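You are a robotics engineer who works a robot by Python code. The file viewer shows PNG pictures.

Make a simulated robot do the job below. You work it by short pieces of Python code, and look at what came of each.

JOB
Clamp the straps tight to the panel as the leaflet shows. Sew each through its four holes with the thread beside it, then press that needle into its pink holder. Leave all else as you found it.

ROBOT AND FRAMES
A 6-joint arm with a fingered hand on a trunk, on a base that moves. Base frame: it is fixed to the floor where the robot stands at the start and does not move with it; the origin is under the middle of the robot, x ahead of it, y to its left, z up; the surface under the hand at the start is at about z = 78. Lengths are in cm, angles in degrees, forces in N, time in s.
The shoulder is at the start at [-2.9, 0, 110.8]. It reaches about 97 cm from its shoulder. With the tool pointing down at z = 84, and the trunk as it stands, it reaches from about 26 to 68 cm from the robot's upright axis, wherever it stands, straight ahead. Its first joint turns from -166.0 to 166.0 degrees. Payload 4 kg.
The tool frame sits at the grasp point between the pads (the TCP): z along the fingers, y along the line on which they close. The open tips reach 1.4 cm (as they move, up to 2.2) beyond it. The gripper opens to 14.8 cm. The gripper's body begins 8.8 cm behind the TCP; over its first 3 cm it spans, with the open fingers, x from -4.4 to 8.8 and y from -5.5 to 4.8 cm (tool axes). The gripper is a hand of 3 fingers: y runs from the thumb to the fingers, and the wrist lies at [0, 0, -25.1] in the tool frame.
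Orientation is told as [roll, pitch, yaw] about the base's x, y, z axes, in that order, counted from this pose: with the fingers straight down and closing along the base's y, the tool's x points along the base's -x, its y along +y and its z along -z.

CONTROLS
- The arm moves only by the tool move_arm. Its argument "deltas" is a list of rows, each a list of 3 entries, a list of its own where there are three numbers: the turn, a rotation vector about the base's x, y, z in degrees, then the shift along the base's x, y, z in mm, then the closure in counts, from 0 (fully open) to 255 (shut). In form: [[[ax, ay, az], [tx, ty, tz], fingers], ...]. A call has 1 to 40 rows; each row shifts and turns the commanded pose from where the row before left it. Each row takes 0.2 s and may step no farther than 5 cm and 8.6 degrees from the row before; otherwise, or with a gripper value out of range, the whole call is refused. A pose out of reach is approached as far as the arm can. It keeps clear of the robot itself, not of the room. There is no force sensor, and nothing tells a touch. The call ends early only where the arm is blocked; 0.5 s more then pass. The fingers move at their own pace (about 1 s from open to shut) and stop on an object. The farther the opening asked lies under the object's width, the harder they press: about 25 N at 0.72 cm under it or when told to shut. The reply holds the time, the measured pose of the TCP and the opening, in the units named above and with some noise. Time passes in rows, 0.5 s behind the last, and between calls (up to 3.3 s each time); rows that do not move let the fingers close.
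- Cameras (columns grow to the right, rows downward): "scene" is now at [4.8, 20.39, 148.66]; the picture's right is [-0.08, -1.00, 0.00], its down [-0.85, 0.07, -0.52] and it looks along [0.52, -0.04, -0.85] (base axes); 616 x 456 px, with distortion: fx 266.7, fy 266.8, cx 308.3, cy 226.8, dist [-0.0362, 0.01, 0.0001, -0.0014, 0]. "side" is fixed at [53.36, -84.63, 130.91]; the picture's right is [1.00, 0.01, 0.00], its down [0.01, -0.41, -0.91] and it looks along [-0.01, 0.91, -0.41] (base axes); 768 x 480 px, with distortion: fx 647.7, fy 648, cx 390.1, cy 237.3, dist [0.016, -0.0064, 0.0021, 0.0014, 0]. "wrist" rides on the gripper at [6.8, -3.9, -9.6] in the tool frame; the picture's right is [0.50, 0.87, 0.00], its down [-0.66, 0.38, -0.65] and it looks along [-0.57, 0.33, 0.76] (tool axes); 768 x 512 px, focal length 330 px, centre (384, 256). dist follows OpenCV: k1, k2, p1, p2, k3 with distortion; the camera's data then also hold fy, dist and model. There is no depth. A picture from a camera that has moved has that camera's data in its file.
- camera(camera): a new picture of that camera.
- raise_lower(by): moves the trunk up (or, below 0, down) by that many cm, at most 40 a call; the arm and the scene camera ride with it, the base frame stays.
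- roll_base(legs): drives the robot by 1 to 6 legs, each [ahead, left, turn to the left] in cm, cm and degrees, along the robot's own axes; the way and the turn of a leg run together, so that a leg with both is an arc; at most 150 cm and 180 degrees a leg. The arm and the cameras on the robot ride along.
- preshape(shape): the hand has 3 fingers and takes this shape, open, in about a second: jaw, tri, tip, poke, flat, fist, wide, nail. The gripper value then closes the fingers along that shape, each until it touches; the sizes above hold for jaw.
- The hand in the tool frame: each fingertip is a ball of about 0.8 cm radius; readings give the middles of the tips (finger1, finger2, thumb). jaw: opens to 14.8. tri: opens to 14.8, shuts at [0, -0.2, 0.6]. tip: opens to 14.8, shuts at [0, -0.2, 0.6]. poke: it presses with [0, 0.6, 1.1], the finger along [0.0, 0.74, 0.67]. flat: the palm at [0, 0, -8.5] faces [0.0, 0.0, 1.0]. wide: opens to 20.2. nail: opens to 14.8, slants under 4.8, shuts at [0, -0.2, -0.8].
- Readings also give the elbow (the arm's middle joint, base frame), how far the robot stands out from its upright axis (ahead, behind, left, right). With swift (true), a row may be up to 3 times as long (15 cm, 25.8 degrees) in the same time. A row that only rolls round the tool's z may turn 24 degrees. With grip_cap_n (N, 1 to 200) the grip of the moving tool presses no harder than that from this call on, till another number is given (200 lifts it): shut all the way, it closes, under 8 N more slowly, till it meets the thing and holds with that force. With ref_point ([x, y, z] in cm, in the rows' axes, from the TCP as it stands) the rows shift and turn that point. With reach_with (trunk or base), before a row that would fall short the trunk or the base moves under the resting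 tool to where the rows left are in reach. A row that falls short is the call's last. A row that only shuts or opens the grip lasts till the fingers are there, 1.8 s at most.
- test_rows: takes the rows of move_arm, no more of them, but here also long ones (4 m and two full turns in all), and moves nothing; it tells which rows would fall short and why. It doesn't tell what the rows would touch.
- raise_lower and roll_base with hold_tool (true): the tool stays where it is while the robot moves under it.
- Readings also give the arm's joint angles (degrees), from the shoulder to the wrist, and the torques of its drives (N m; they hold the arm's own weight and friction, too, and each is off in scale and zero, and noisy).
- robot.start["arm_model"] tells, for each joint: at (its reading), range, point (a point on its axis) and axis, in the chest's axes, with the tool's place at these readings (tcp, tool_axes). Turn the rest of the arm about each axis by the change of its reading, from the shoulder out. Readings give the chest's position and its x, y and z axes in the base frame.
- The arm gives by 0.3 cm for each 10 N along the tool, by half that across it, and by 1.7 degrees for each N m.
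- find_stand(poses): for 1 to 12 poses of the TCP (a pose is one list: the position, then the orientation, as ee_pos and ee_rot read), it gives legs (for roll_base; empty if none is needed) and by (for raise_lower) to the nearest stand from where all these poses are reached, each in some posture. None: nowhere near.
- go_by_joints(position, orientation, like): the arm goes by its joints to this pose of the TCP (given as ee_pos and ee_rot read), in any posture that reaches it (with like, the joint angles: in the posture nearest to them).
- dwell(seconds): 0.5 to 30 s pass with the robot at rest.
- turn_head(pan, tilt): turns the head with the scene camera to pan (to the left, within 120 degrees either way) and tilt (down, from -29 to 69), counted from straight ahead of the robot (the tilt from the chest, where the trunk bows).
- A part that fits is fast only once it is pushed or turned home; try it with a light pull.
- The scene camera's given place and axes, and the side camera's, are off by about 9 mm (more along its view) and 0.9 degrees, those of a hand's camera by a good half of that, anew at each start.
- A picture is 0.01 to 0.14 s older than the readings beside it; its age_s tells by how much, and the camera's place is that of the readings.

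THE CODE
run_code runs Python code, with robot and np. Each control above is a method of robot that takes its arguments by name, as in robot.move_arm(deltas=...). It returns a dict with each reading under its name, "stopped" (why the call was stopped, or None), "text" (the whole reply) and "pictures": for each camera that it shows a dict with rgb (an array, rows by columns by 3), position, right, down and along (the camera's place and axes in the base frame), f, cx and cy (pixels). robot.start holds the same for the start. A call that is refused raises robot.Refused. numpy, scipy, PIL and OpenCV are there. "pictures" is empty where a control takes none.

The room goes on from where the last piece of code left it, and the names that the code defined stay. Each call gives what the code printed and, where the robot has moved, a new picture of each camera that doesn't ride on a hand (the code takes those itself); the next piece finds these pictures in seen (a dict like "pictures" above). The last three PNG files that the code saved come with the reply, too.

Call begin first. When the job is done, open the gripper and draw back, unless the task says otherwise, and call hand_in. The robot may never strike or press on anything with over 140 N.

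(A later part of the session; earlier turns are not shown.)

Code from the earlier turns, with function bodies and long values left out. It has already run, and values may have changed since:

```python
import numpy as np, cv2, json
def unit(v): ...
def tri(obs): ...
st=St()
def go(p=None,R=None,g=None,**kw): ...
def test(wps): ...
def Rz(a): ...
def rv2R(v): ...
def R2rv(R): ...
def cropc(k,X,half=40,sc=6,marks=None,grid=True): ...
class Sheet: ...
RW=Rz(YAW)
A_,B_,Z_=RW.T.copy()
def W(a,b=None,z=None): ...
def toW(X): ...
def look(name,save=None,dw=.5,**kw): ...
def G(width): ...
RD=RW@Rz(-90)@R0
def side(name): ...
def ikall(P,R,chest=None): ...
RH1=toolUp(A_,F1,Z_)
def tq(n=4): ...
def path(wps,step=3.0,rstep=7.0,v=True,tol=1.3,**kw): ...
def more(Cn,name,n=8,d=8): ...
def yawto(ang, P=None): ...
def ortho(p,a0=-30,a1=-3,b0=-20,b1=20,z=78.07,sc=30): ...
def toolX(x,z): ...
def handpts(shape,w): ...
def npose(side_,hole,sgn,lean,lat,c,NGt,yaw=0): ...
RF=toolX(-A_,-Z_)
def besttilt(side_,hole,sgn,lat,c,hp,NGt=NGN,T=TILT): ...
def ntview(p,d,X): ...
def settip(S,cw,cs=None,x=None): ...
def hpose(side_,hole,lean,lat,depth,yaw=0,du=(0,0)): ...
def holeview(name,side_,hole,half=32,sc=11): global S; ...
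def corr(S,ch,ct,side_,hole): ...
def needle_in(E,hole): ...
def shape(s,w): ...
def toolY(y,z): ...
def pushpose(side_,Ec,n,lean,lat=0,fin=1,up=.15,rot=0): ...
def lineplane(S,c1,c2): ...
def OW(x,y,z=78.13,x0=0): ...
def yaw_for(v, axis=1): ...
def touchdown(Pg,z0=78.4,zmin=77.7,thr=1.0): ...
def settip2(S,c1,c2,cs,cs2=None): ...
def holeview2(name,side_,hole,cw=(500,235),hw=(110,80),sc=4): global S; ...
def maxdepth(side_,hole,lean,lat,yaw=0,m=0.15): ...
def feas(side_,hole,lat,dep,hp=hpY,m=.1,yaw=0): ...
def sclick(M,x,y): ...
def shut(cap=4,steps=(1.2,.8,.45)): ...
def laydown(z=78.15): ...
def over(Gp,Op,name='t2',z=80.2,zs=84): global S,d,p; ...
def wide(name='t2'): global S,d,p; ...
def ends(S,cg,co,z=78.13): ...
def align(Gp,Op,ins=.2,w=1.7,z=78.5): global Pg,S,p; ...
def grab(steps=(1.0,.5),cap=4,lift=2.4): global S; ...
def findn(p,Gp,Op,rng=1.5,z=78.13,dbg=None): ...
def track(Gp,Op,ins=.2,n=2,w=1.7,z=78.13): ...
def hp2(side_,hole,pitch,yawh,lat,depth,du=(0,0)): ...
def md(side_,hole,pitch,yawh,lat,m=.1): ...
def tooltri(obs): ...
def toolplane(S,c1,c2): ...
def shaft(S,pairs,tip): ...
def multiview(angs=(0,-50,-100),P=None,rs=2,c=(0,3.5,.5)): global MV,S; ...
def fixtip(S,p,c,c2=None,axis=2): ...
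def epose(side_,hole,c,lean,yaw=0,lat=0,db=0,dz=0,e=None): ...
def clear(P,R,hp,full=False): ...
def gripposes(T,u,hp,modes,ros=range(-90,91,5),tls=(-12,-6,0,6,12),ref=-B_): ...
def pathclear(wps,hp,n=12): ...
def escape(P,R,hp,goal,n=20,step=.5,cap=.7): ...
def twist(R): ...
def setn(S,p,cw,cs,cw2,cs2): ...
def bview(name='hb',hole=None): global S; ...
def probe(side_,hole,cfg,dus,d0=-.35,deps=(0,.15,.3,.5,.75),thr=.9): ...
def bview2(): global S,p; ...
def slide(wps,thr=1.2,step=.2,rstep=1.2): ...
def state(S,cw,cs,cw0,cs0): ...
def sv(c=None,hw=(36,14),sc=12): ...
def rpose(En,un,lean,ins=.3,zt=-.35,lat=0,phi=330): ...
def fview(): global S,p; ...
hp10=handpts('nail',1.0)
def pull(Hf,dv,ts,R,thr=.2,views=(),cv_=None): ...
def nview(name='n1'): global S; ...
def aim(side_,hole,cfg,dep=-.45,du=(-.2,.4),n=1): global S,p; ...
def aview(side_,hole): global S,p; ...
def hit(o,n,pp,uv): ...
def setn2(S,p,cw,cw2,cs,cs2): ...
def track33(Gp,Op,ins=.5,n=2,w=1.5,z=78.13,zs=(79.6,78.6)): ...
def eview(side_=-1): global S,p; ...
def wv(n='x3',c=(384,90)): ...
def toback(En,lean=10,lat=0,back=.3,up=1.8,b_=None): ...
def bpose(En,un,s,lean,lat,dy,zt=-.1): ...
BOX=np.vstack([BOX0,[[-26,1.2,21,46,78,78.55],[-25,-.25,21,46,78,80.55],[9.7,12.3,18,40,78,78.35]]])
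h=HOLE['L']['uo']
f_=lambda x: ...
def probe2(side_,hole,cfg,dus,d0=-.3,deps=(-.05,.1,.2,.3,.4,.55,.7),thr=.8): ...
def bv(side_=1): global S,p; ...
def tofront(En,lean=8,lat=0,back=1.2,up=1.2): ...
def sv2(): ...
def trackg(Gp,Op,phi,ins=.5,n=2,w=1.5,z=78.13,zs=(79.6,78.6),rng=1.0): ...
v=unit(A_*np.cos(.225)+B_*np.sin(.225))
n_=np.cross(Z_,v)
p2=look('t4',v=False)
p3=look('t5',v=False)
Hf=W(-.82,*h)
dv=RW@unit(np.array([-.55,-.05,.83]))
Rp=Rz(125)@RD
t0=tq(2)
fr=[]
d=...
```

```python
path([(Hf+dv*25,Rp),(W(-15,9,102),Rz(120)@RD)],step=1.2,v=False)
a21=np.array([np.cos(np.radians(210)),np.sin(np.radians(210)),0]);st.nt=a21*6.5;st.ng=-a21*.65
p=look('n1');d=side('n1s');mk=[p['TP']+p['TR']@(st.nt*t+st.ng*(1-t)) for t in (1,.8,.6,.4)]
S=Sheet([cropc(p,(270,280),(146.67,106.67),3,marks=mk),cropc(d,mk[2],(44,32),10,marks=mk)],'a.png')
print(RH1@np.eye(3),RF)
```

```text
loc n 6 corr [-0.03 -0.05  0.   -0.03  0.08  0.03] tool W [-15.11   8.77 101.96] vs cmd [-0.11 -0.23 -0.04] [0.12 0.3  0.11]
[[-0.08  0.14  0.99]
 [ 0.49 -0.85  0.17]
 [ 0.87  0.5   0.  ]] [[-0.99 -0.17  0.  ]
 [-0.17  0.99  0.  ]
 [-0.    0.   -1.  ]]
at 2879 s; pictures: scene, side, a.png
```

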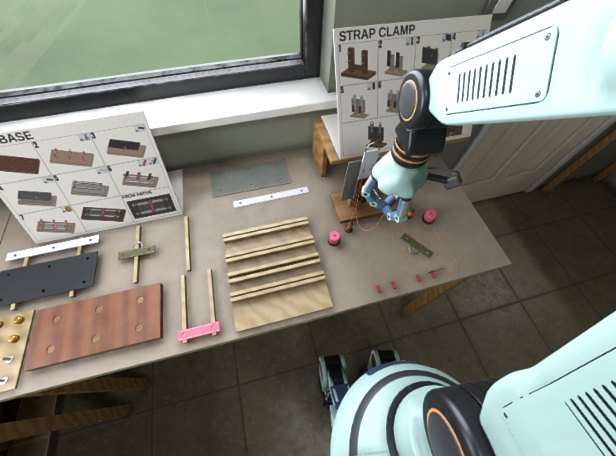

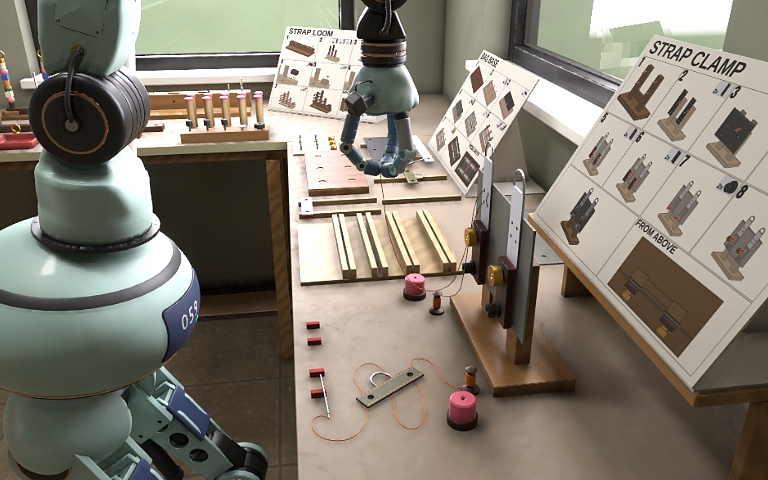

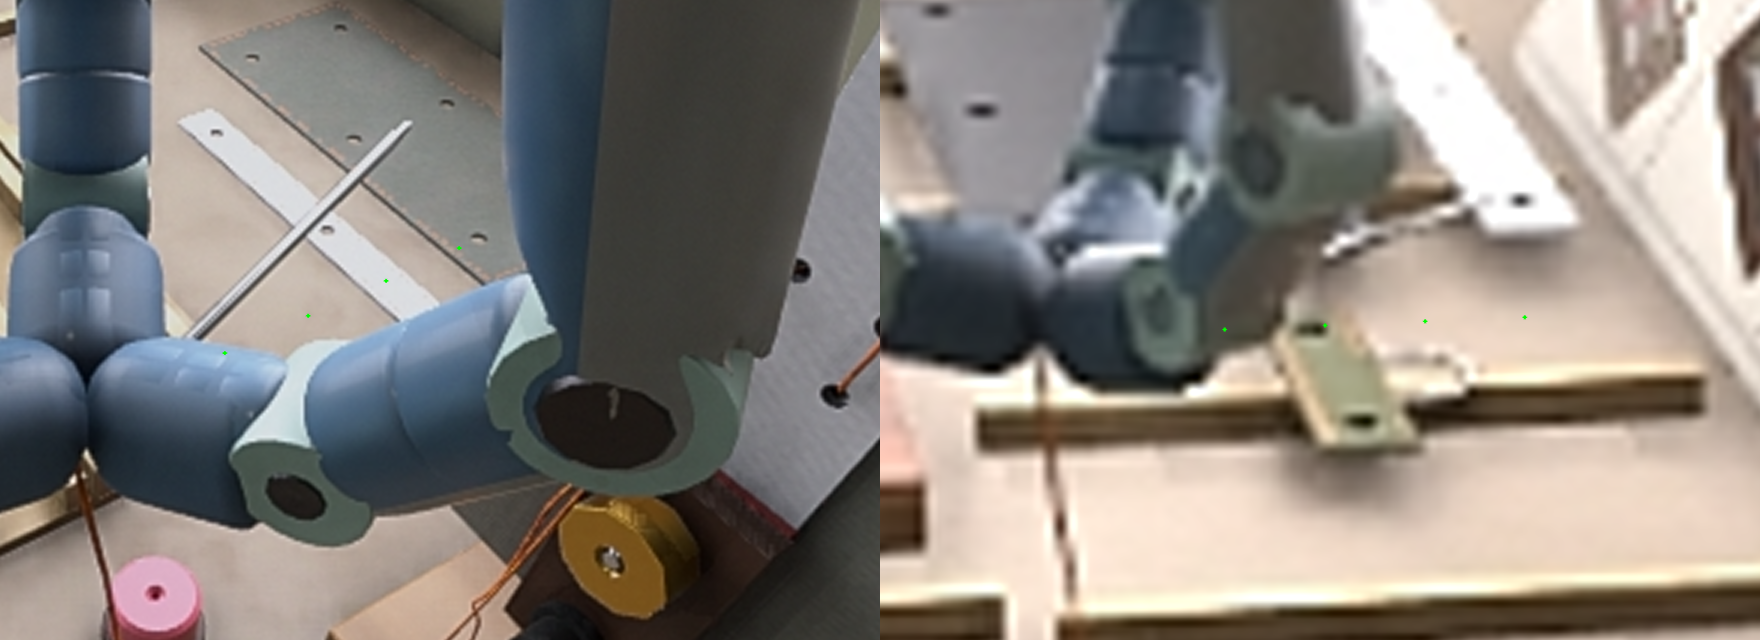

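```python
setn(S,p,(409,123),(1475,205),(195,335),(1335,248))
HL=W(-9.04,15.39,81.55);HR=W(-8.94,-15.48,81.45)
def vpose(Hh,az,dep,down=0,tilt=0,du=(0,0)):
    """needle tip dep below the holder top; hand points along azimuth az; needle top leaning back by tilt"""
    f=A_*np.cos(np.radians(az))+B_*np.sin(np.radians(az));s_=np.cross(Z_,f)
    dn=unit(st.nt-st.ng);R=toolX(-Z_,f)@toolX(dn,[0,0,1.]).T;R=rv2R(s_*np.radians(tilt))@R
    return Hh+A_*du[0]+B_*du[1]-Z_*dep-R@st.nt,R
for az in (0,-30,-60,-90,30):
    P,R=vpose(HL,az,0,tilt=15);print(az,toW(P),R[:,2]@RW,toW(P+R@[0,0,-25.1]),[np.round(q) for q in ikall(P,R)])
```

```text
lead [-5.91 -1.95 -1.41] [array([ 2. , -3.5]), array([ 0.6, -1. ])] held [ 0.98 -0.38 -0.32] pitch up 8.7 dir -167.1
0 [-6.96 14.8  87.56] [ 0.99  0.   -0.11] [-31.91  14.8   90.3 ] [array([ -12.,   59.,    0.,  144.,    2., -115.,   76.]), array([ -12.,   59.,    0.,  144., -178.,  115., -103.])]
-30 [-7.53 13.85 87.56] [ 0.86 -0.5  -0.11] [-29.14  26.32  90.3 ] [array([-34.,  57.,   0., 136.,  56., -99.,  91.]), array([ -34.,   57.,    0.,  136., -124.,   99.,  -89.])]
-60 [-8.51 13.3  87.56] [ 0.5  -0.86 -0.11] [-20.98  34.91  90.3 ] [array([-41.,  56.,   0., 118.,  91., -89.,  78.]), array([ -41.,   56.,    0.,  118.,  -89.,   89., -102.])]
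-90 [-9.63 13.31 87.56] [ 0.   -0.99 -0.11] [-9.63 38.26 90.3 ] [array([-38.,  60.,   0.,  96., 117., -96.,  64.]), array([ -38.,   60.,    0.,   96.,  -63.,   96., -116.])]
30 [-6.95 15.92 87.56] [ 0.86  0.5  -0.11] [-28.56   3.45  90.3 ] [array([  12.,   56.,    0.,  137.,  128.,   98., -118.]), array([ 12.,  55.,   0., 137., -52., -98.,  62.])]
at 2879 s; pictures: none, as the robot has not moved
```

```python
setn2(S,p,(409,123),(195,335),(1475,205),(1335,248))
P1,R1=vpose(HL,-80,-4,tilt=20);print(toW(P1),R1[:,2]@RW,[np.round(q) for q in ikall(P1,R1)],st.last['joint angles'])
Rm=rv2R(R2rv(R1@st.R.T)*.5)@st.R;Pm=W(-13,13,100)
wp=[(Pm,Rm),(P1+Z_*3,R1),(P1,R1)];print(pathclear(wp,hp10),[toW(P+R@st.nt) for P,R in wp]);print(test(wp))
for dep,tl in ((0,18),(1,18),(2.5,18)):
    P,R=vpose(HL,-80,dep,tilt=tl);print(clear(P,R,hp10,True))
print(hp10[:,2].min(),BOX[:,:].shape)
```

```text
lead [-6.38 -1.91 -1.3 ] [ -8.62  10.31 103.23] held [ 0.51 -0.34 -0.21] pitch up 8.7 dir -167.1
[-9.03 12.78 91.82] [ 0.17 -0.97 -0.2 ] [array([-39.,  49.,   0., 109., 110., -89.,  64.]), array([ -39.,   49.,    0.,  109.,  -70.,   89., -116.])] [-2.7, 1.0, 0.0, 122.0, -0.4, 48.9, -126.9]
[np.float64(6.7), np.float64(5.6), np.float64(5.6)] [array([-8.8 , 17.42, 97.02]), array([-9.04, 15.39, 88.55]), array([-9.04, 15.39, 85.55])]
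every row is in reach
fingertips at the last pose, as now bent (base frame): [[56.1, 6.8, 92.8], [56.0, 7.0, 91.6], [57.1, 7.3, 91.8]]
(np.float64(3.14), array([-4.73,  2.73, -4.02,  0.92]), array([-10.8,  -7.3,  13.6,  17.2,  78. ,  81.6]), np.float64(11.08), array([ 0.  , -3.4 , -1.32,  0.8 ]))
(np.float64(2.28), array([-3.54,  2.04, -2.22,  0.8 ]), array([-10.8,  -7.3,  13.6,  17.2,  78. ,  81.6]), np.float64(11.27), array([ 0.  , -3.4 , -1.32,  0.8 ]))
(np.float64(0.97), array([-2.94,  1.7 , -1.32,  0.8 ]), array([-10.8,  -7.3,  13.6,  17.2,  78. ,  81.6]), np.float64(11.73), array([ 0.  , -3.4 , -1.32,  0.8 ]))
-25.1 (54, 6)
at 2879 s; pictures: scene, side
```

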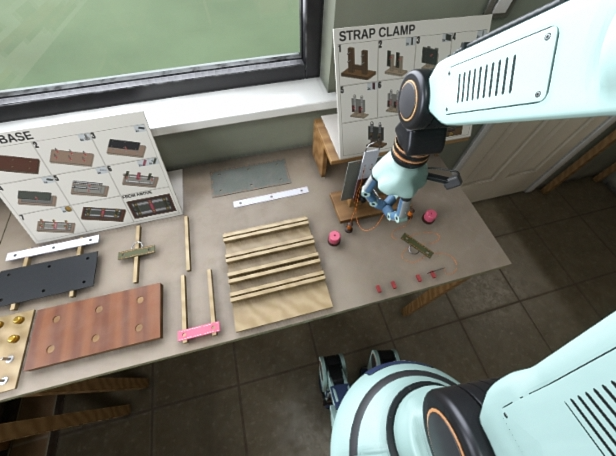

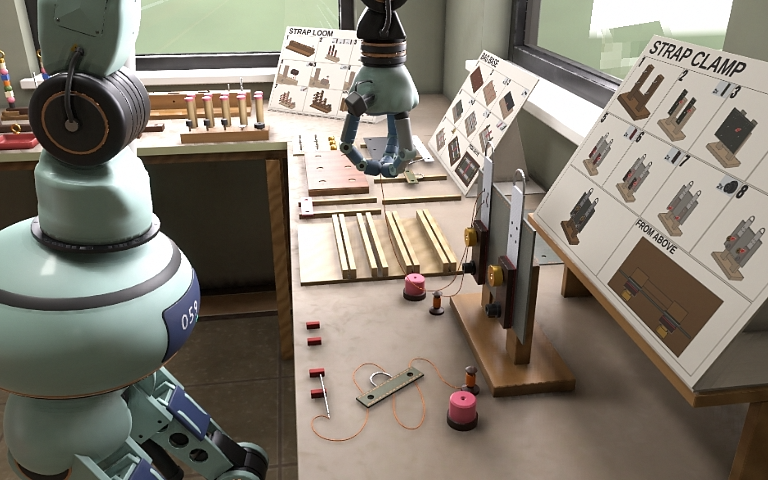

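```python
P2,R2=vpose(HL,-80,-1.5,tilt=17)
path([(Pm,Rm),(P1+Z_*3,R1),(P2,R2)],step=1,rstep=3,v=False)
def hv(Hh):
    global S,p
    p=look('n1',v=False);d=side('n1s');mk=[p['TP']+p['TR']@(st.nt*t+st.ng*(1-t)) for t in (1,.8,.6,.4)]+[Hh];print('tip',toW(mk[0]),p['nloc'],st.last['fingertips'])
    S=Sheet([cropc(p,(mk[0]+Hh)/2,(73.34,53.34),6,marks=mk),cropc(d,Hh+Z_*2.5,(36.67,26.67),12,marks=mk)],'a.png')
hv(HL)
```

```text
tip [-8.9  15.21 82.98] 0 [[0.88, 0.46, -0.76], [-0.42, 0.17, -0.84], [0.0, -0.97, -0.82]]
at 2889 s; pictures: scene, side, a.png
```

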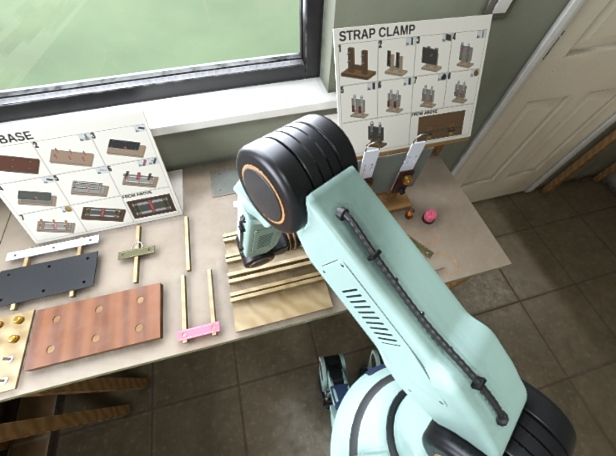

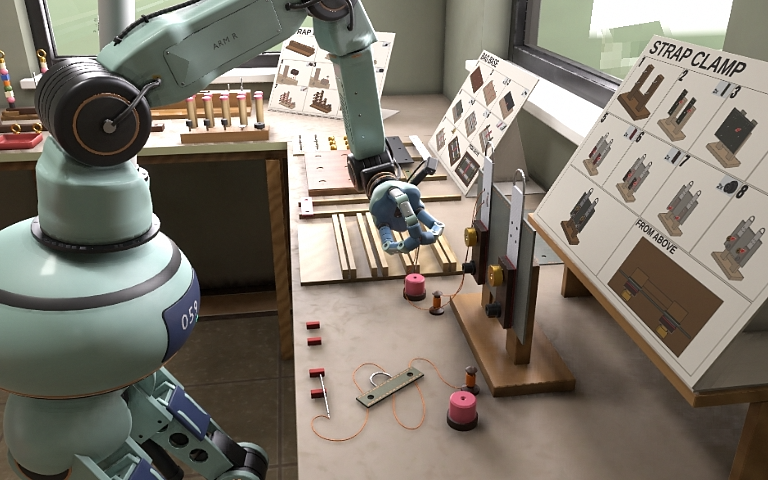

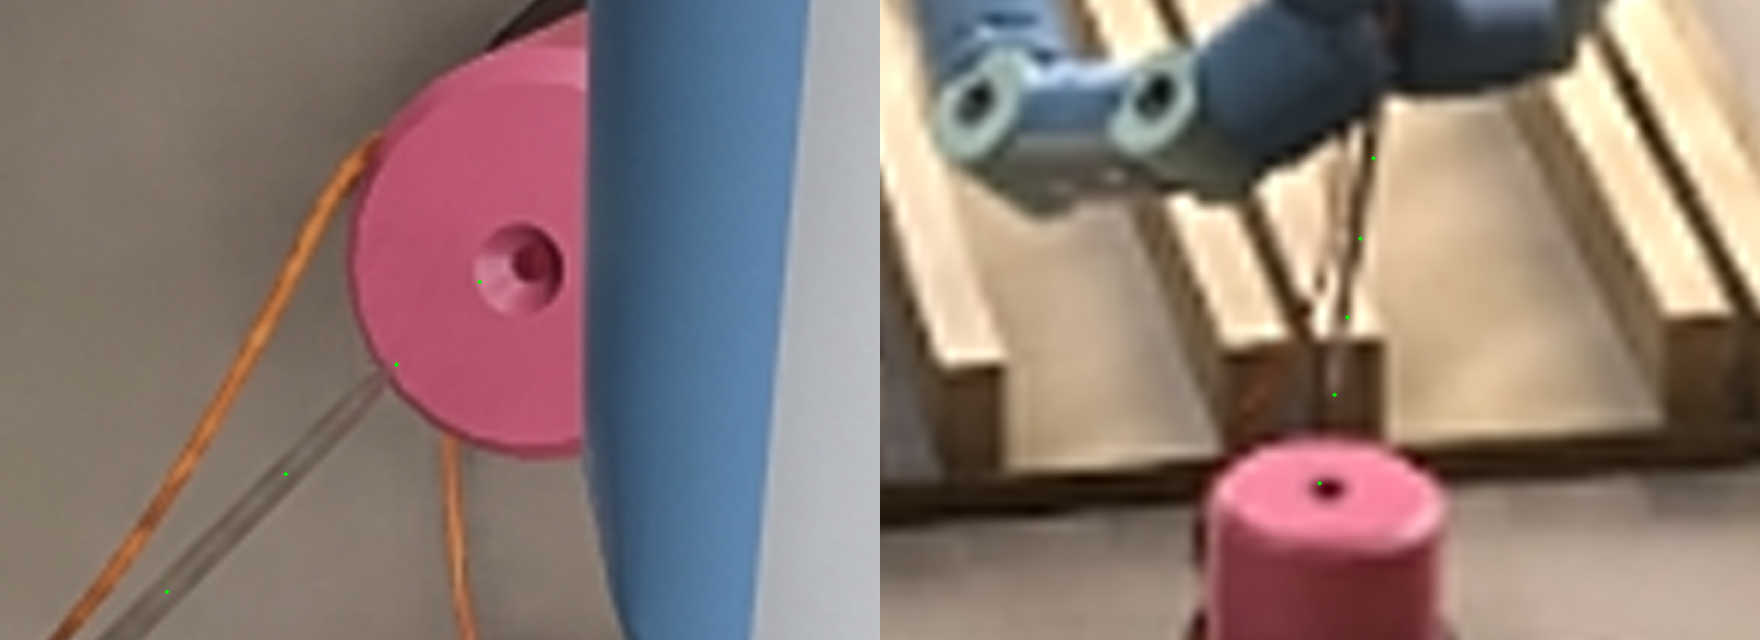

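```python
Hh,e=tri([S(517,269),S(1327,488)]);T_,e2=tri([S(391,368),S(1333,392)]);print(toW(Hh),e,toW(T_),e2)
HLm=Hh;st.nt=p['TR'].T@(T_-p['TP']);dl=Hh-T_
go(st.p+dl*[1,1,0]+Z_*(dl[2]+.35),step=.4,v=False);hv(HLm)
```

```text
[-8.89 15.55 81.37] [array([0.2, 0.2]), array([0.1, 0. ])] [-8.91 15.19 83.02] [array([0.1, 0.1]), array([0., 0.])]
tip [-8.95 15.54 81.76] 0 [[0.88, 0.46, -0.76], [-0.42, 0.17, -0.84], [0.0, -0.97, -0.82]]
at 2890 s; pictures: scene, side, a.png
```

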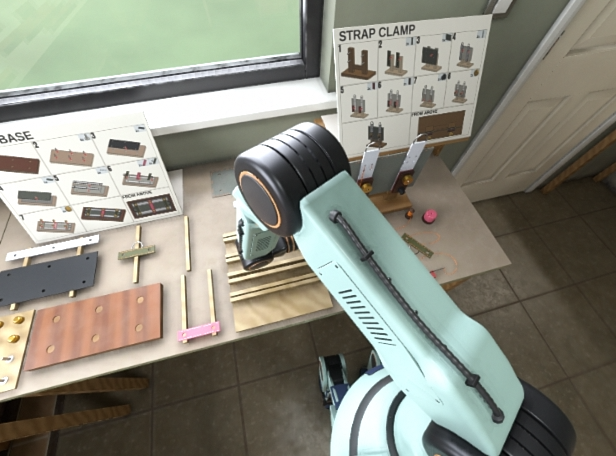

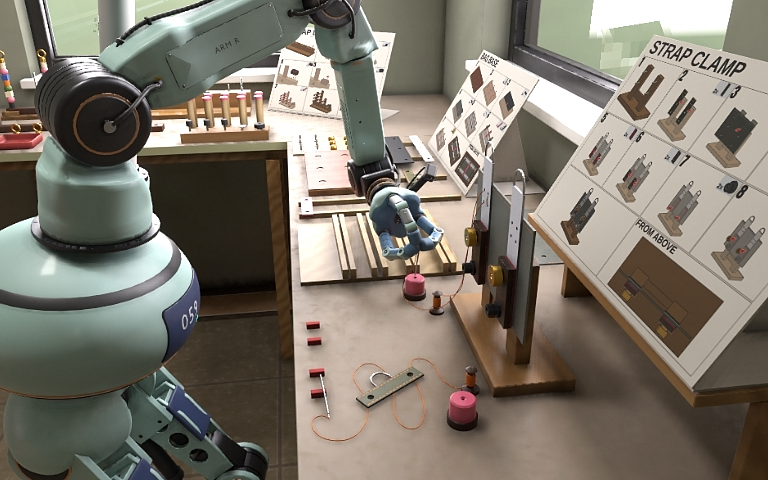

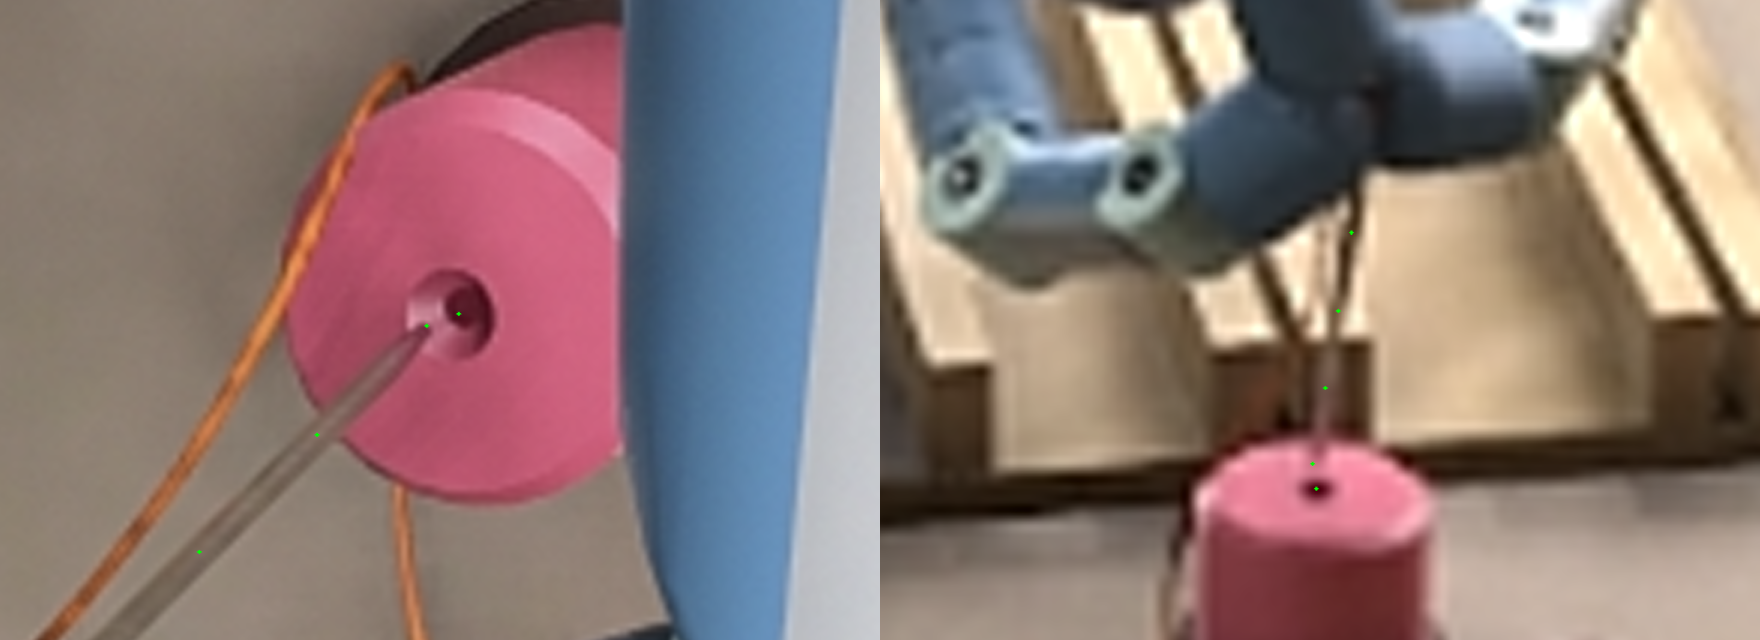

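```python
Rh=st.R.copy();off=p['TP']-p['cp'];pinv=st.ng+unit(st.nt-st.ng)*.9;Lp=np.linalg.norm(st.nt-pinv)
u0=unit(Rh@(pinv-st.nt));print(u0@RW,Lp)
def hpose(dep,f): # f=0 present tilt, 1 upright
    u=unit(u0*(1-f)+Z_*f);return HLm-Z_*dep+u*Lp-Rh@pinv-off,Rh
t0=tq(2)
for dep,f in ((0,0),(.3,0),(.55,0),(.65,.3),(.7,.6),(.75,.85),(.8,1)):
    go(*hpose(dep,f),step=.2,v=False);t=np.array(st.last['joint torques'])-t0;print(dep,f,np.round(t,2))
    if np.hypot(t[4],t[5])>.8: break
hv(HLm)
```

```text
[ 0.05 -0.29  0.96] 6.200881592851766
0 0 [ 0.06  0.44 -0.12  0.34 -0.04 -0.1   0.08]
0.3 0 [ 0.14  0.38 -0.09 -0.2   0.01 -0.04  0.1 ]
0.55 0 [ 0.02  0.   -0.02  0.13 -0.02 -0.06  0.08]
0.65 0.3 [-0.23 -0.03 -0.11 -0.29  0.04 -0.09  0.01]
0.7 0.6 [-0.08  0.08 -0.49 -0.25  0.03 -0.07 -0.02]
0.75 0.85 [-0.89  0.36 -0.1  -0.44  0.05 -0.2  -0.02]
0.8 1 [-1.24 -0.12  0.01 -0.49  0.06 -0.27 -0.08]
tip [-9.12 17.37 80.93] 0 [[0.83, 0.4, -0.85], [-0.42, 0.1, -0.72], [0.05, -1.05, -0.61]]
at 2898 s; pictures: scene, side, a.png
```

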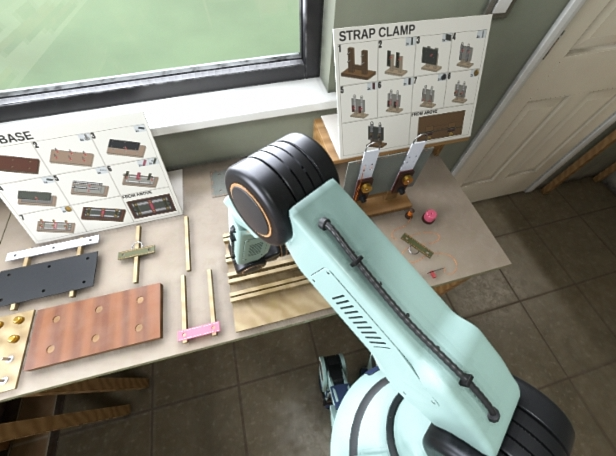

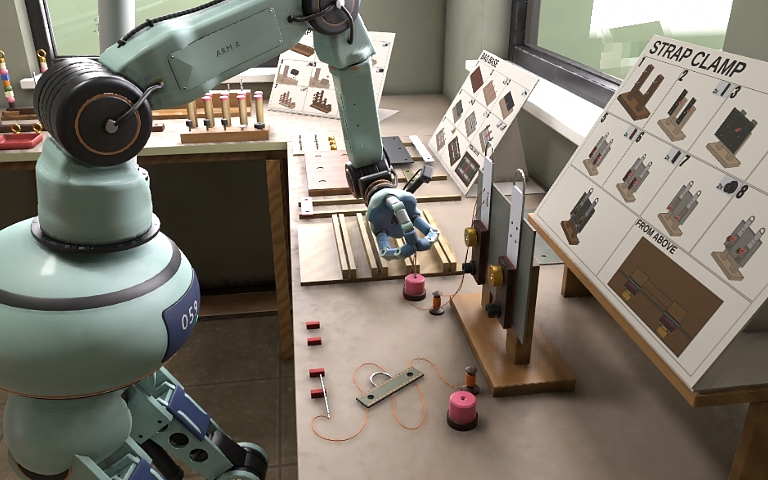

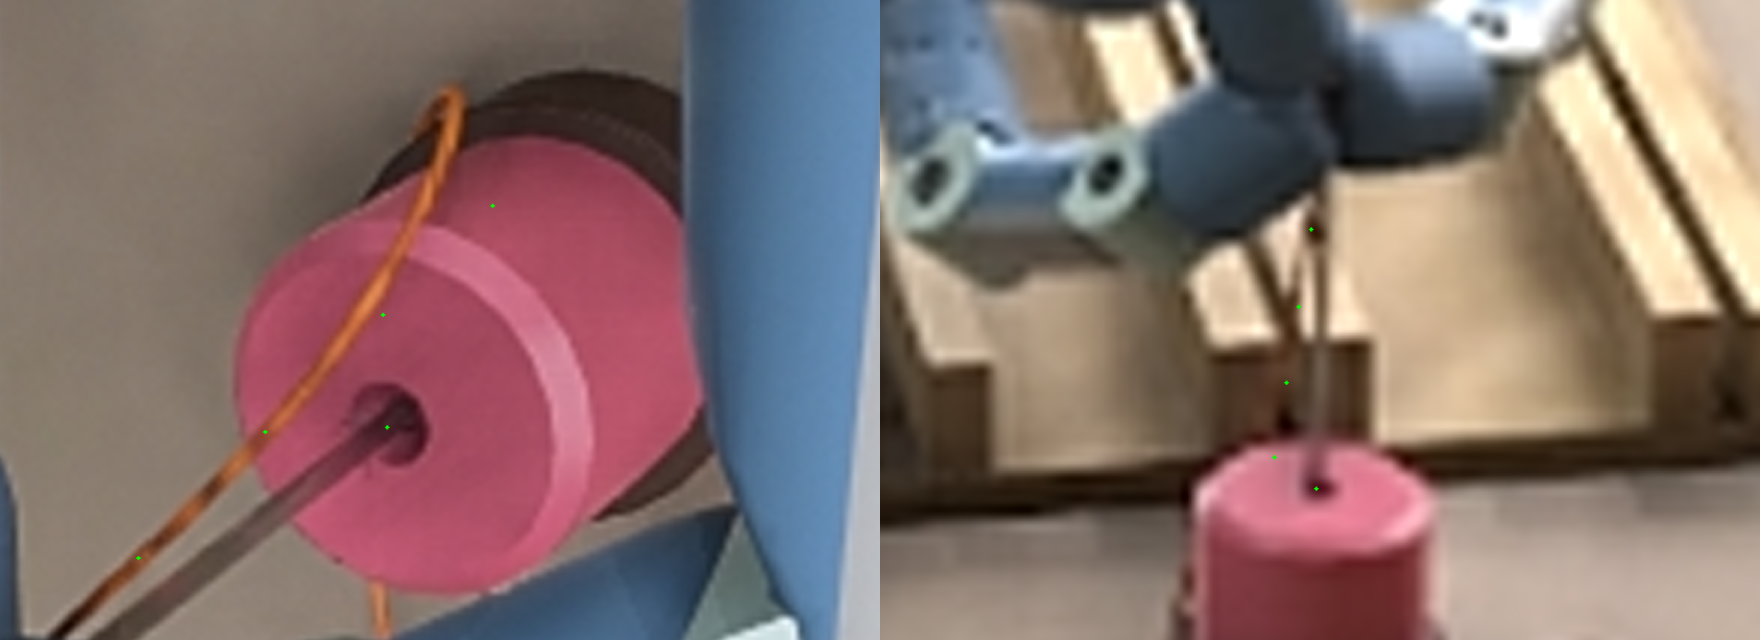

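```python
fr=[]
for dep in (1.05,1.3,1.55,1.8,2.05,2.3):
    go(*hpose(dep,.97),step=.2,v=False);t=tq(1)-t0;print(dep,np.round(t,2),st.last['ee_pos'][2],st.last['fingertips'])
    fr.append(cropc(side('s'),HLm+Z_*3,(18,26),8))
    if np.hypot(t[4],t[5])>1.6: break
Sheet(fr,'b.png',6);hv(HLm)
```

```text
1.05 [-0.73 -0.16  0.01 -0.16  0.08 -0.26 -0.05] 87.02 [[0.83, 0.4, -0.85], [-0.42, 0.1, -0.72], [0.05, -1.05, -0.61]]
1.3 [-0.85 -0.21 -0.21 -0.24  0.08 -0.28 -0.02] 86.74 [[0.83, 0.4, -0.85], [-0.42, 0.1, -0.72], [0.05, -1.05, -0.61]]
1.55 [-0.85 -0.3  -0.17 -0.15  0.07 -0.28  0.08] 86.43 [[0.83, 0.4, -0.85], [-0.42, 0.1, -0.72], [0.05, -1.05, -0.61]]
1.8 [-0.92 -0.14 -0.39 -0.1   0.04 -0.38 -0.02] 86.33 [[0.83, 0.4, -0.85], [-0.42, 0.1, -0.72], [0.05, -1.05, -0.61]]
2.05 [-0.41  1.51 -0.02  0.5   0.34 -1.43 -0.04] 86.1 [[0.83, 0.4, -0.85], [-0.42, 0.1, -0.72], [0.04, -0.94, -0.66]]
2.3 [-0.28  1.07  0.13  0.03  0.16 -1.19 -0.05] 85.96 [[0.83, 0.4, -0.85], [-0.42, 0.1, -0.72], [-0.05, -0.96, -0.65]]
tip [-9.19 17.31 79.5 ] 0 [[0.83, 0.4, -0.85], [-0.42, 0.1, -0.72], [-0.05, -0.96, -0.65]]
at 2905 s; pictures: scene, side, b.png, a.png
```

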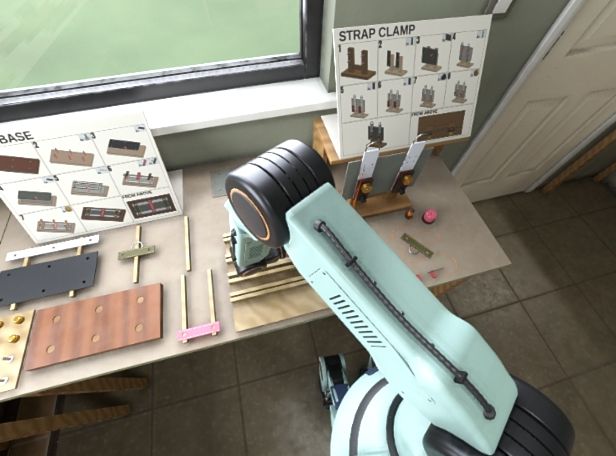

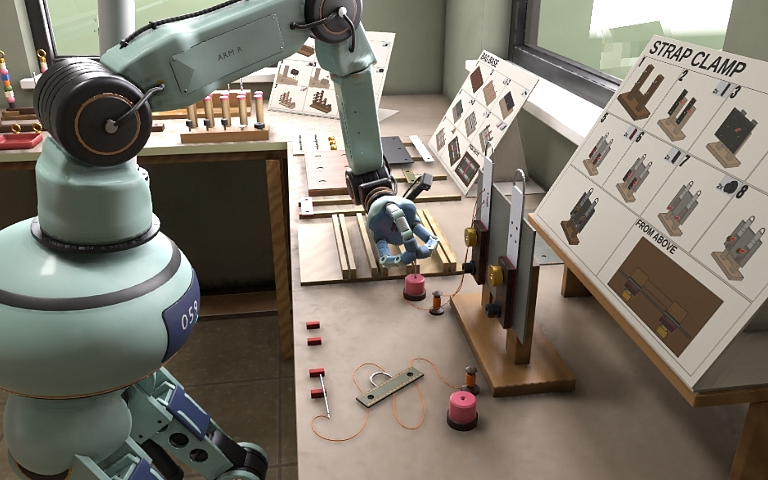

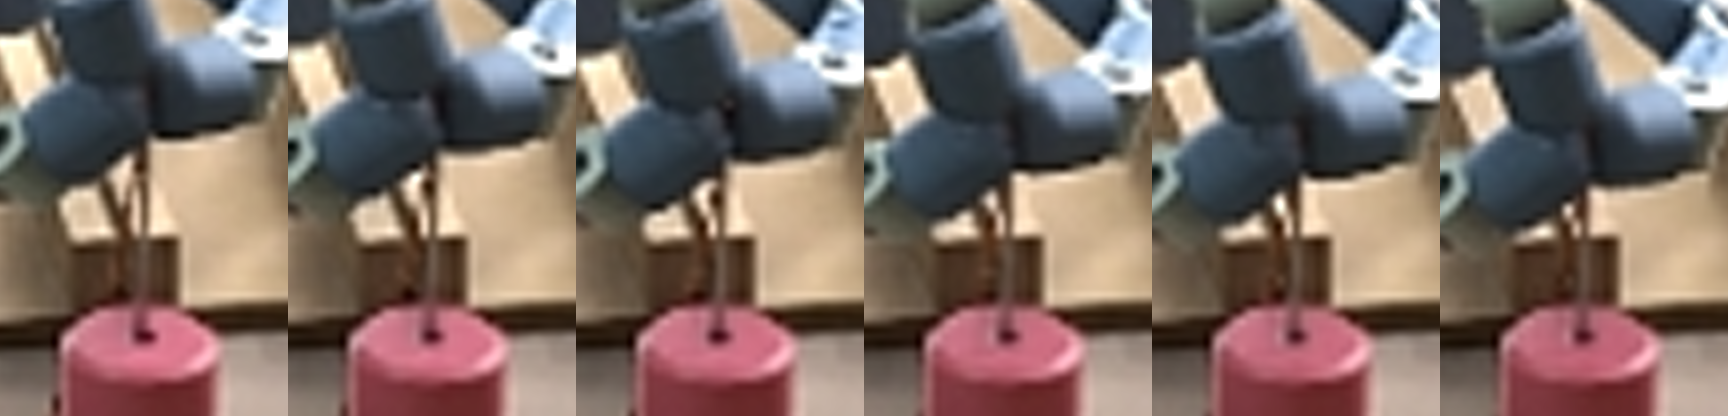

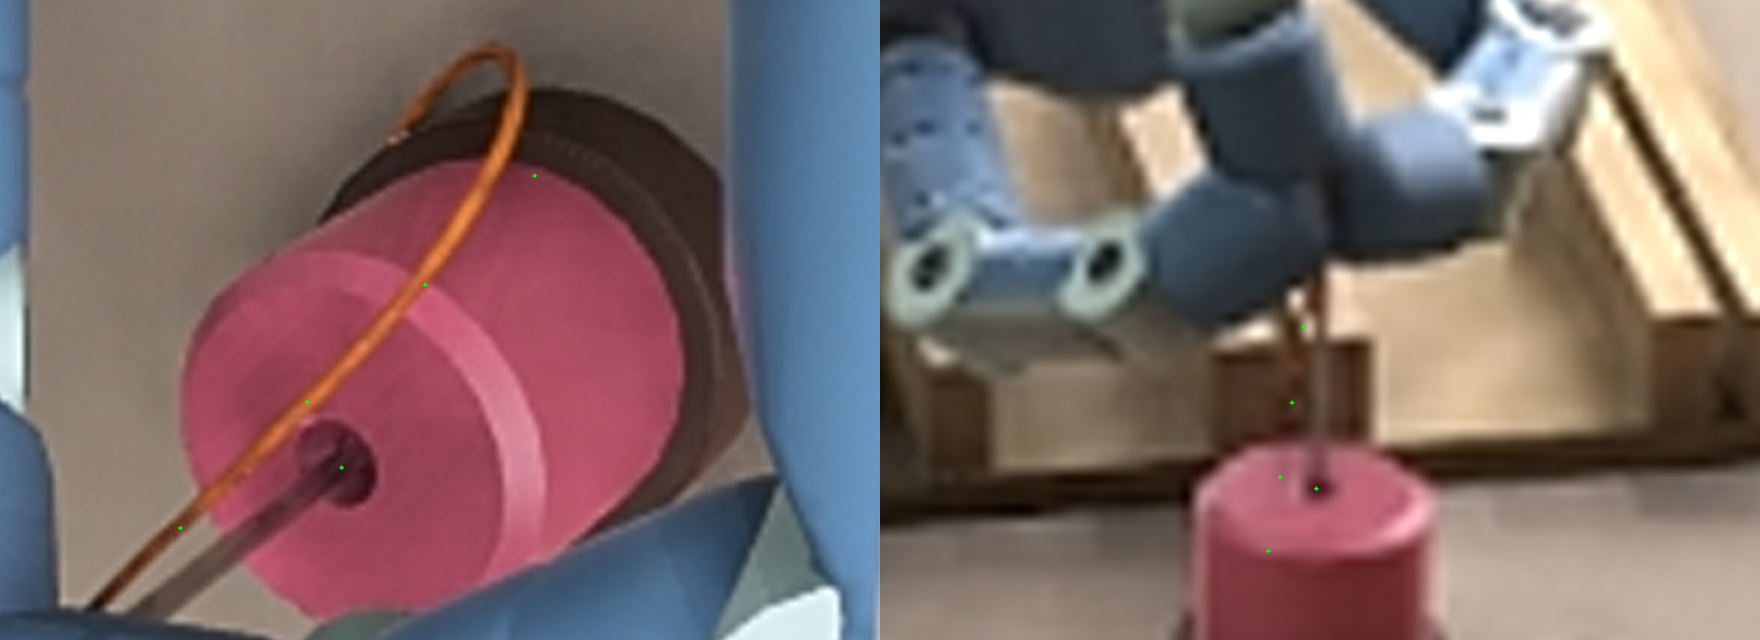

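```python
go(g=255,v=False,grip_cap_n=12);t=tq(1)-t0;print(np.round(t,2),st.last['fingertips'])
fr=[]
for dep in (2.45,2.6,2.75,2.9):
    go(*hpose(dep,.95),step=.2,v=False);t=tq(1)-t0;print(dep,np.round(t,2),st.last['ee_pos'][2],st.last['fingertips'])
    fr.append(cropc(side('s'),HLm+Z_*3.5,(18,22),8))
    if np.hypot(t[4],t[5])>3.5: break
Sheet(fr,'b.png',6);hv(HLm)
```

```text
[-0.69  1.01  0.04 -0.08  0.18 -1.2  -0.04] [[0.83, 0.4, -0.85], [-0.42, 0.1, -0.72], [-0.05, -0.96, -0.65]]
2.45 [-0.21  1.92  0.04  0.43  0.3  -1.82 -0.02] 85.8 [[0.83, 0.4, -0.85], [-0.42, 0.1, -0.72], [-0.04, -0.91, -0.67]]
2.6 [ 0.87  3.45 -0.07  0.89  0.6  -2.37 -0.06] 85.72 [[0.89, 0.36, -0.92], [-0.29, 0.18, -0.73], [-0.04, -0.91, -0.67]]
2.75 [ 0.81  2.8  -0.06  1.67  0.66 -2.22 -0.01] 85.5 [[0.89, 0.36, -0.92], [-0.29, 0.18, -0.73], [0.03, -1.0, -0.67]]
2.9 [ 0.7   3.02 -0.32  1.66  0.7  -2.31 -0.08] 85.43 [[0.89, 0.36, -0.92], [-0.29, 0.18, -0.73], [0.03, -1.0, -0.67]]
tip [-9.19 17.38 78.99] 0 [[0.89, 0.36, -0.92], [-0.29, 0.18, -0.73], [0.03, -1.0, -0.67]]
at 2911 s; pictures: scene, side, b.png, a.png
```

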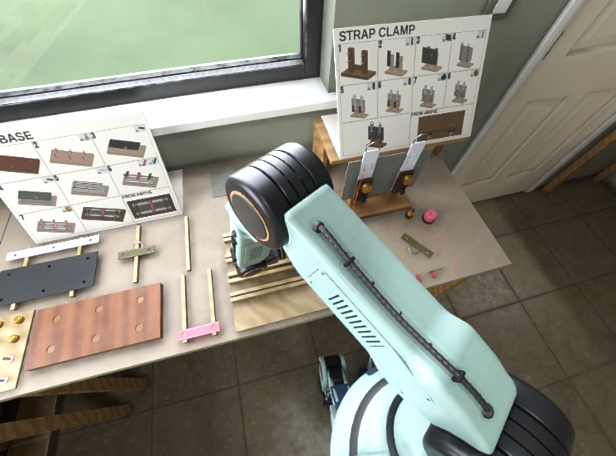

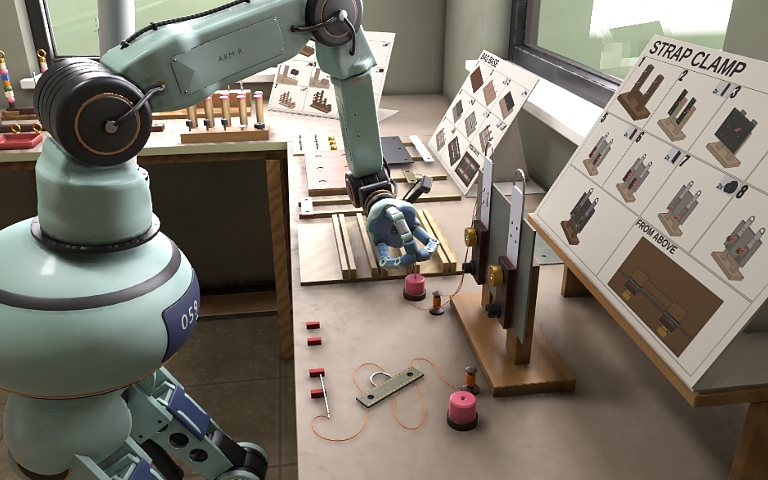

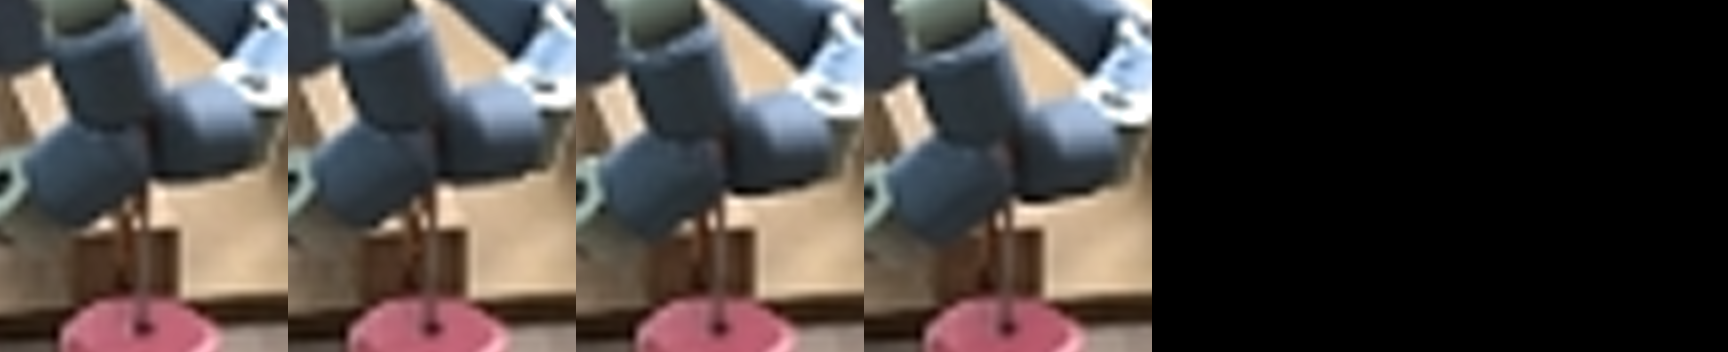

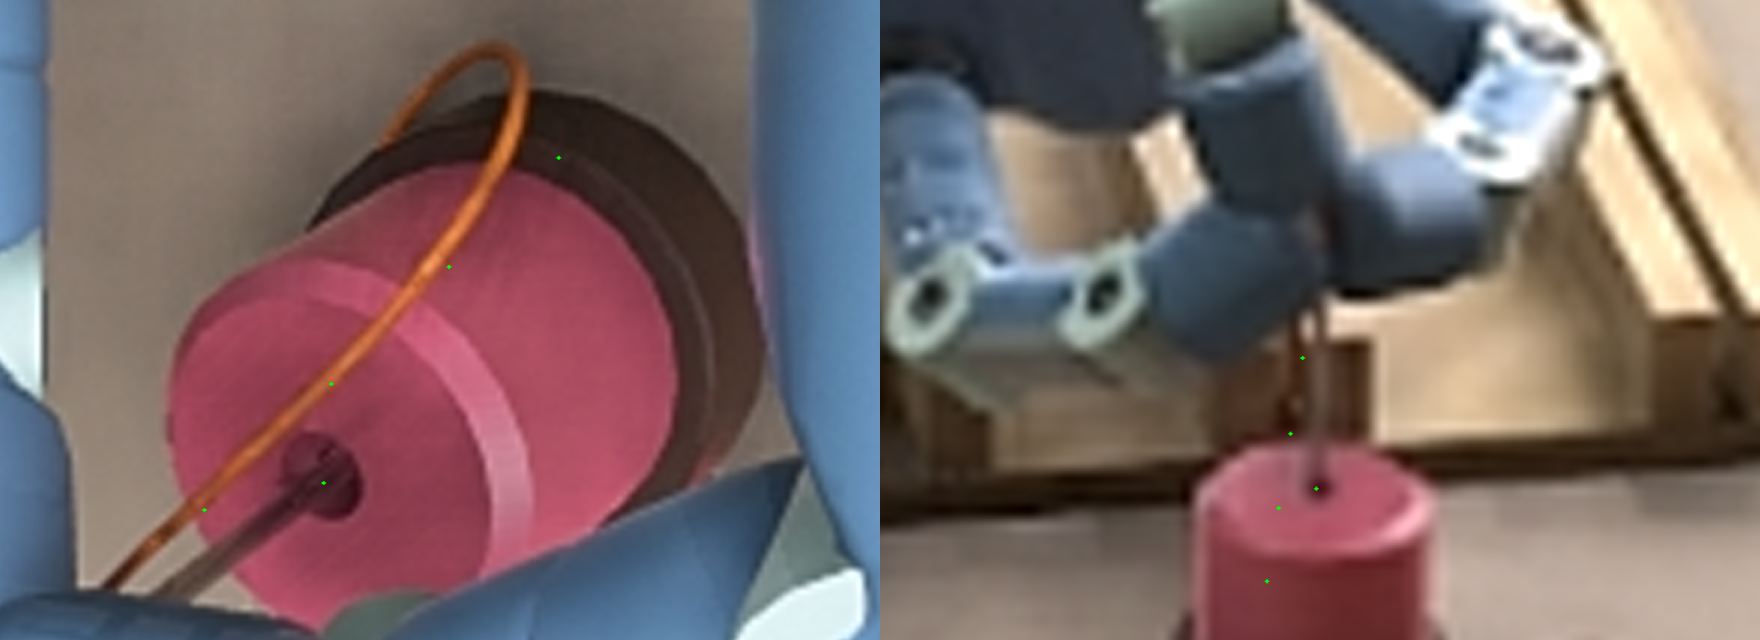

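```python
for dep in (2.7,2.55,2.4,2.25,2.1,1.95):
    go(*hpose(dep,.97),step=.2,v=False);t=tq(1)-t0;print(dep,np.round(t,2),st.last['ee_pos'][2],st.last['fingertips'])
    if t[5]>.6: break
hv(HLm)
```

```text
2.7 [ 0.11  0.47 -0.21  0.1   0.18 -0.43  0.02] 85.48 [[0.89, 0.36, -0.92], [-0.29, 0.18, -0.73], [0.03, -1.0, -0.67]]
2.55 [-0.12 -0.94 -0.21  0.18 -0.02  0.46  0.02] 85.37 [[0.75, 0.32, -0.89], [-0.42, 0.12, -0.67], [0.03, -1.0, -0.67]]
2.4 [-0.23 -1.58 -0.05 -0.31 -0.18  0.98  0.04] 85.6 [[0.75, 0.32, -0.89], [-0.42, 0.12, -0.67], [0.03, -1.0, -0.67]]
tip [-9.18 17.38 79.23] 0 [[0.75, 0.32, -0.89], [-0.42, 0.12, -0.67], [0.03, -1.0, -0.67]]
at 2914 s; pictures: scene, side, a.png
```

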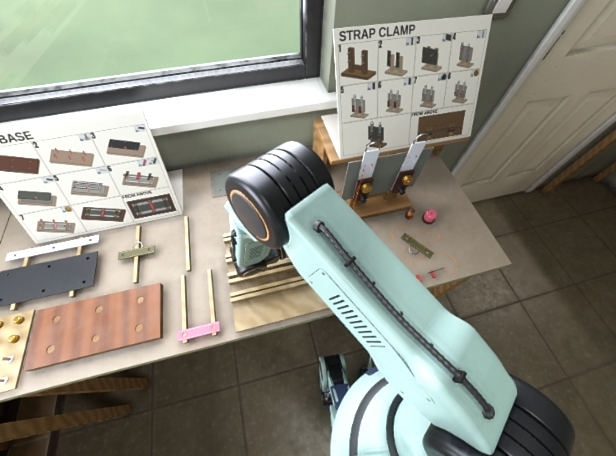

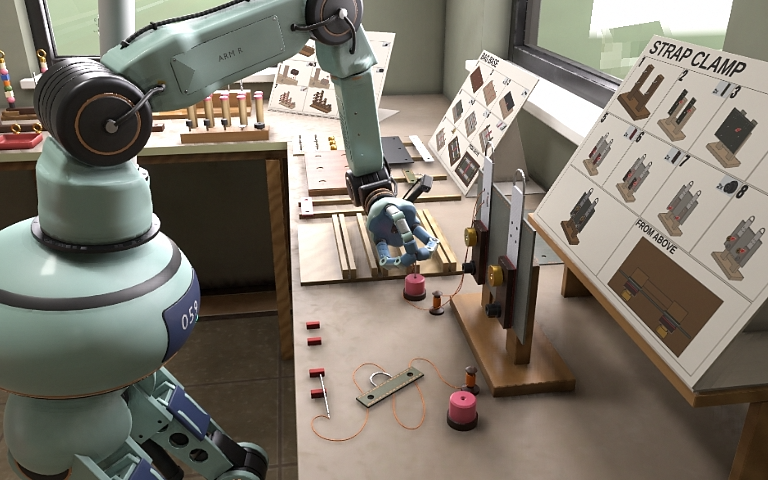

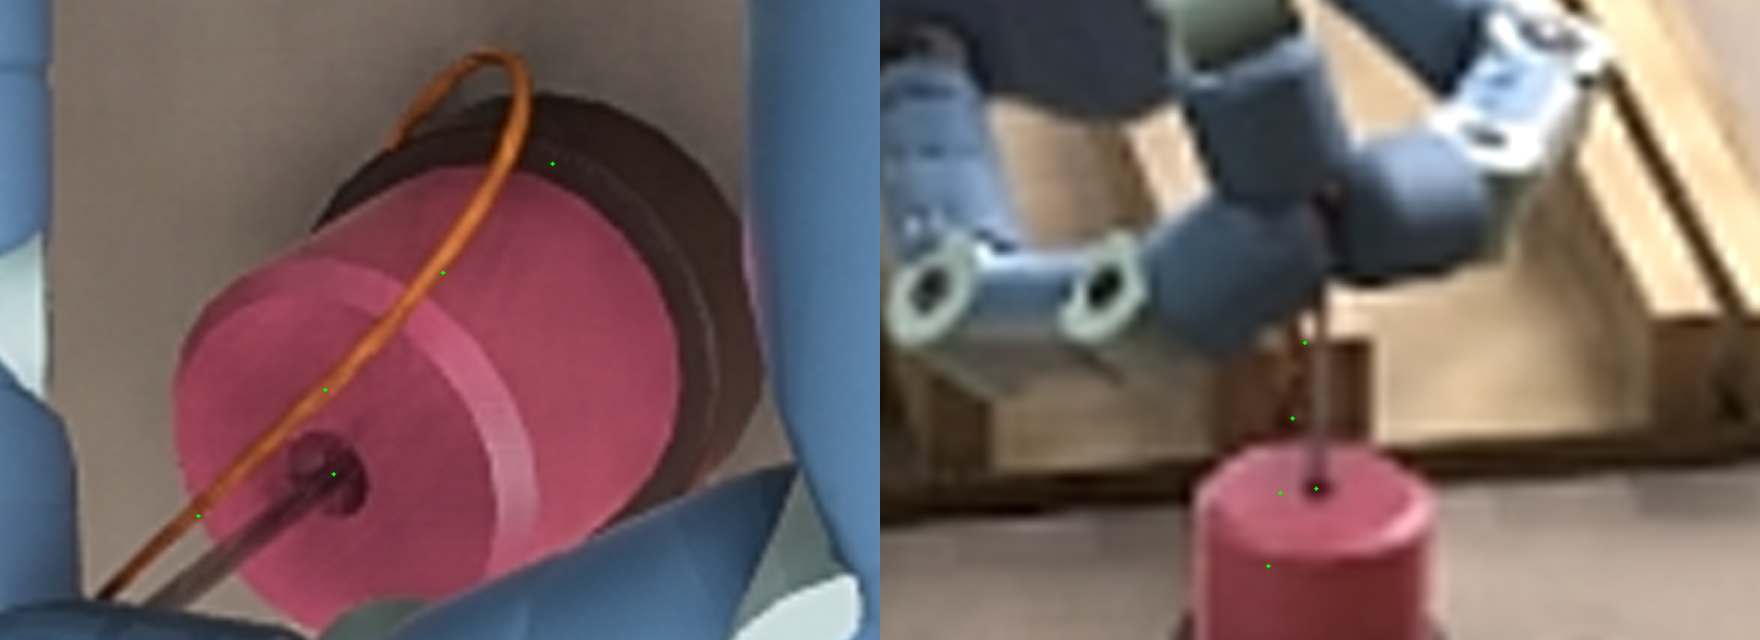

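```python
for dep in (2.7,2.9,3.0):
    go(*hpose(dep,.97),step=.2,v=False);t=tq(1)-t0;print(dep,np.round(t,2),st.last['ee_pos'][2])
go(*hpose(2.7,.97),step=.2,v=False)
go(g=G(.6),v=False,grip_cap_n=5);go(g=G(1.5),v=False)
go(st.p-st.R[:,2]*2.5+Z_*.3,step=.5,v=False);p1=look('n1',v=False)
go(st.p-st.R[:,2]*1+Z_*4,step=.8,v=False);p=look('n2',v=False);d=side('s')
mk=[HLm+Z_*t for t in (0,4,5,6)]
S=Sheet([cropc(p,HLm+Z_*3,(110,80),4,marks=mk),cropc(d,HLm+Z_*3+A_*2,(55,40),8,marks=mk)],'a.png')
```

```text
2.7 [-0.04  0.48 -0.16 -0.15  0.14 -0.78 -0.01] 85.52
2.9 [-0.21  2.31 -0.2   0.39  0.39 -1.96 -0.02] 85.43
3.0 [ 1.2   3.18 -0.22  1.55  0.68 -2.38 -0.05] 85.27
at 2926 s; pictures: scene, side, a.png
```

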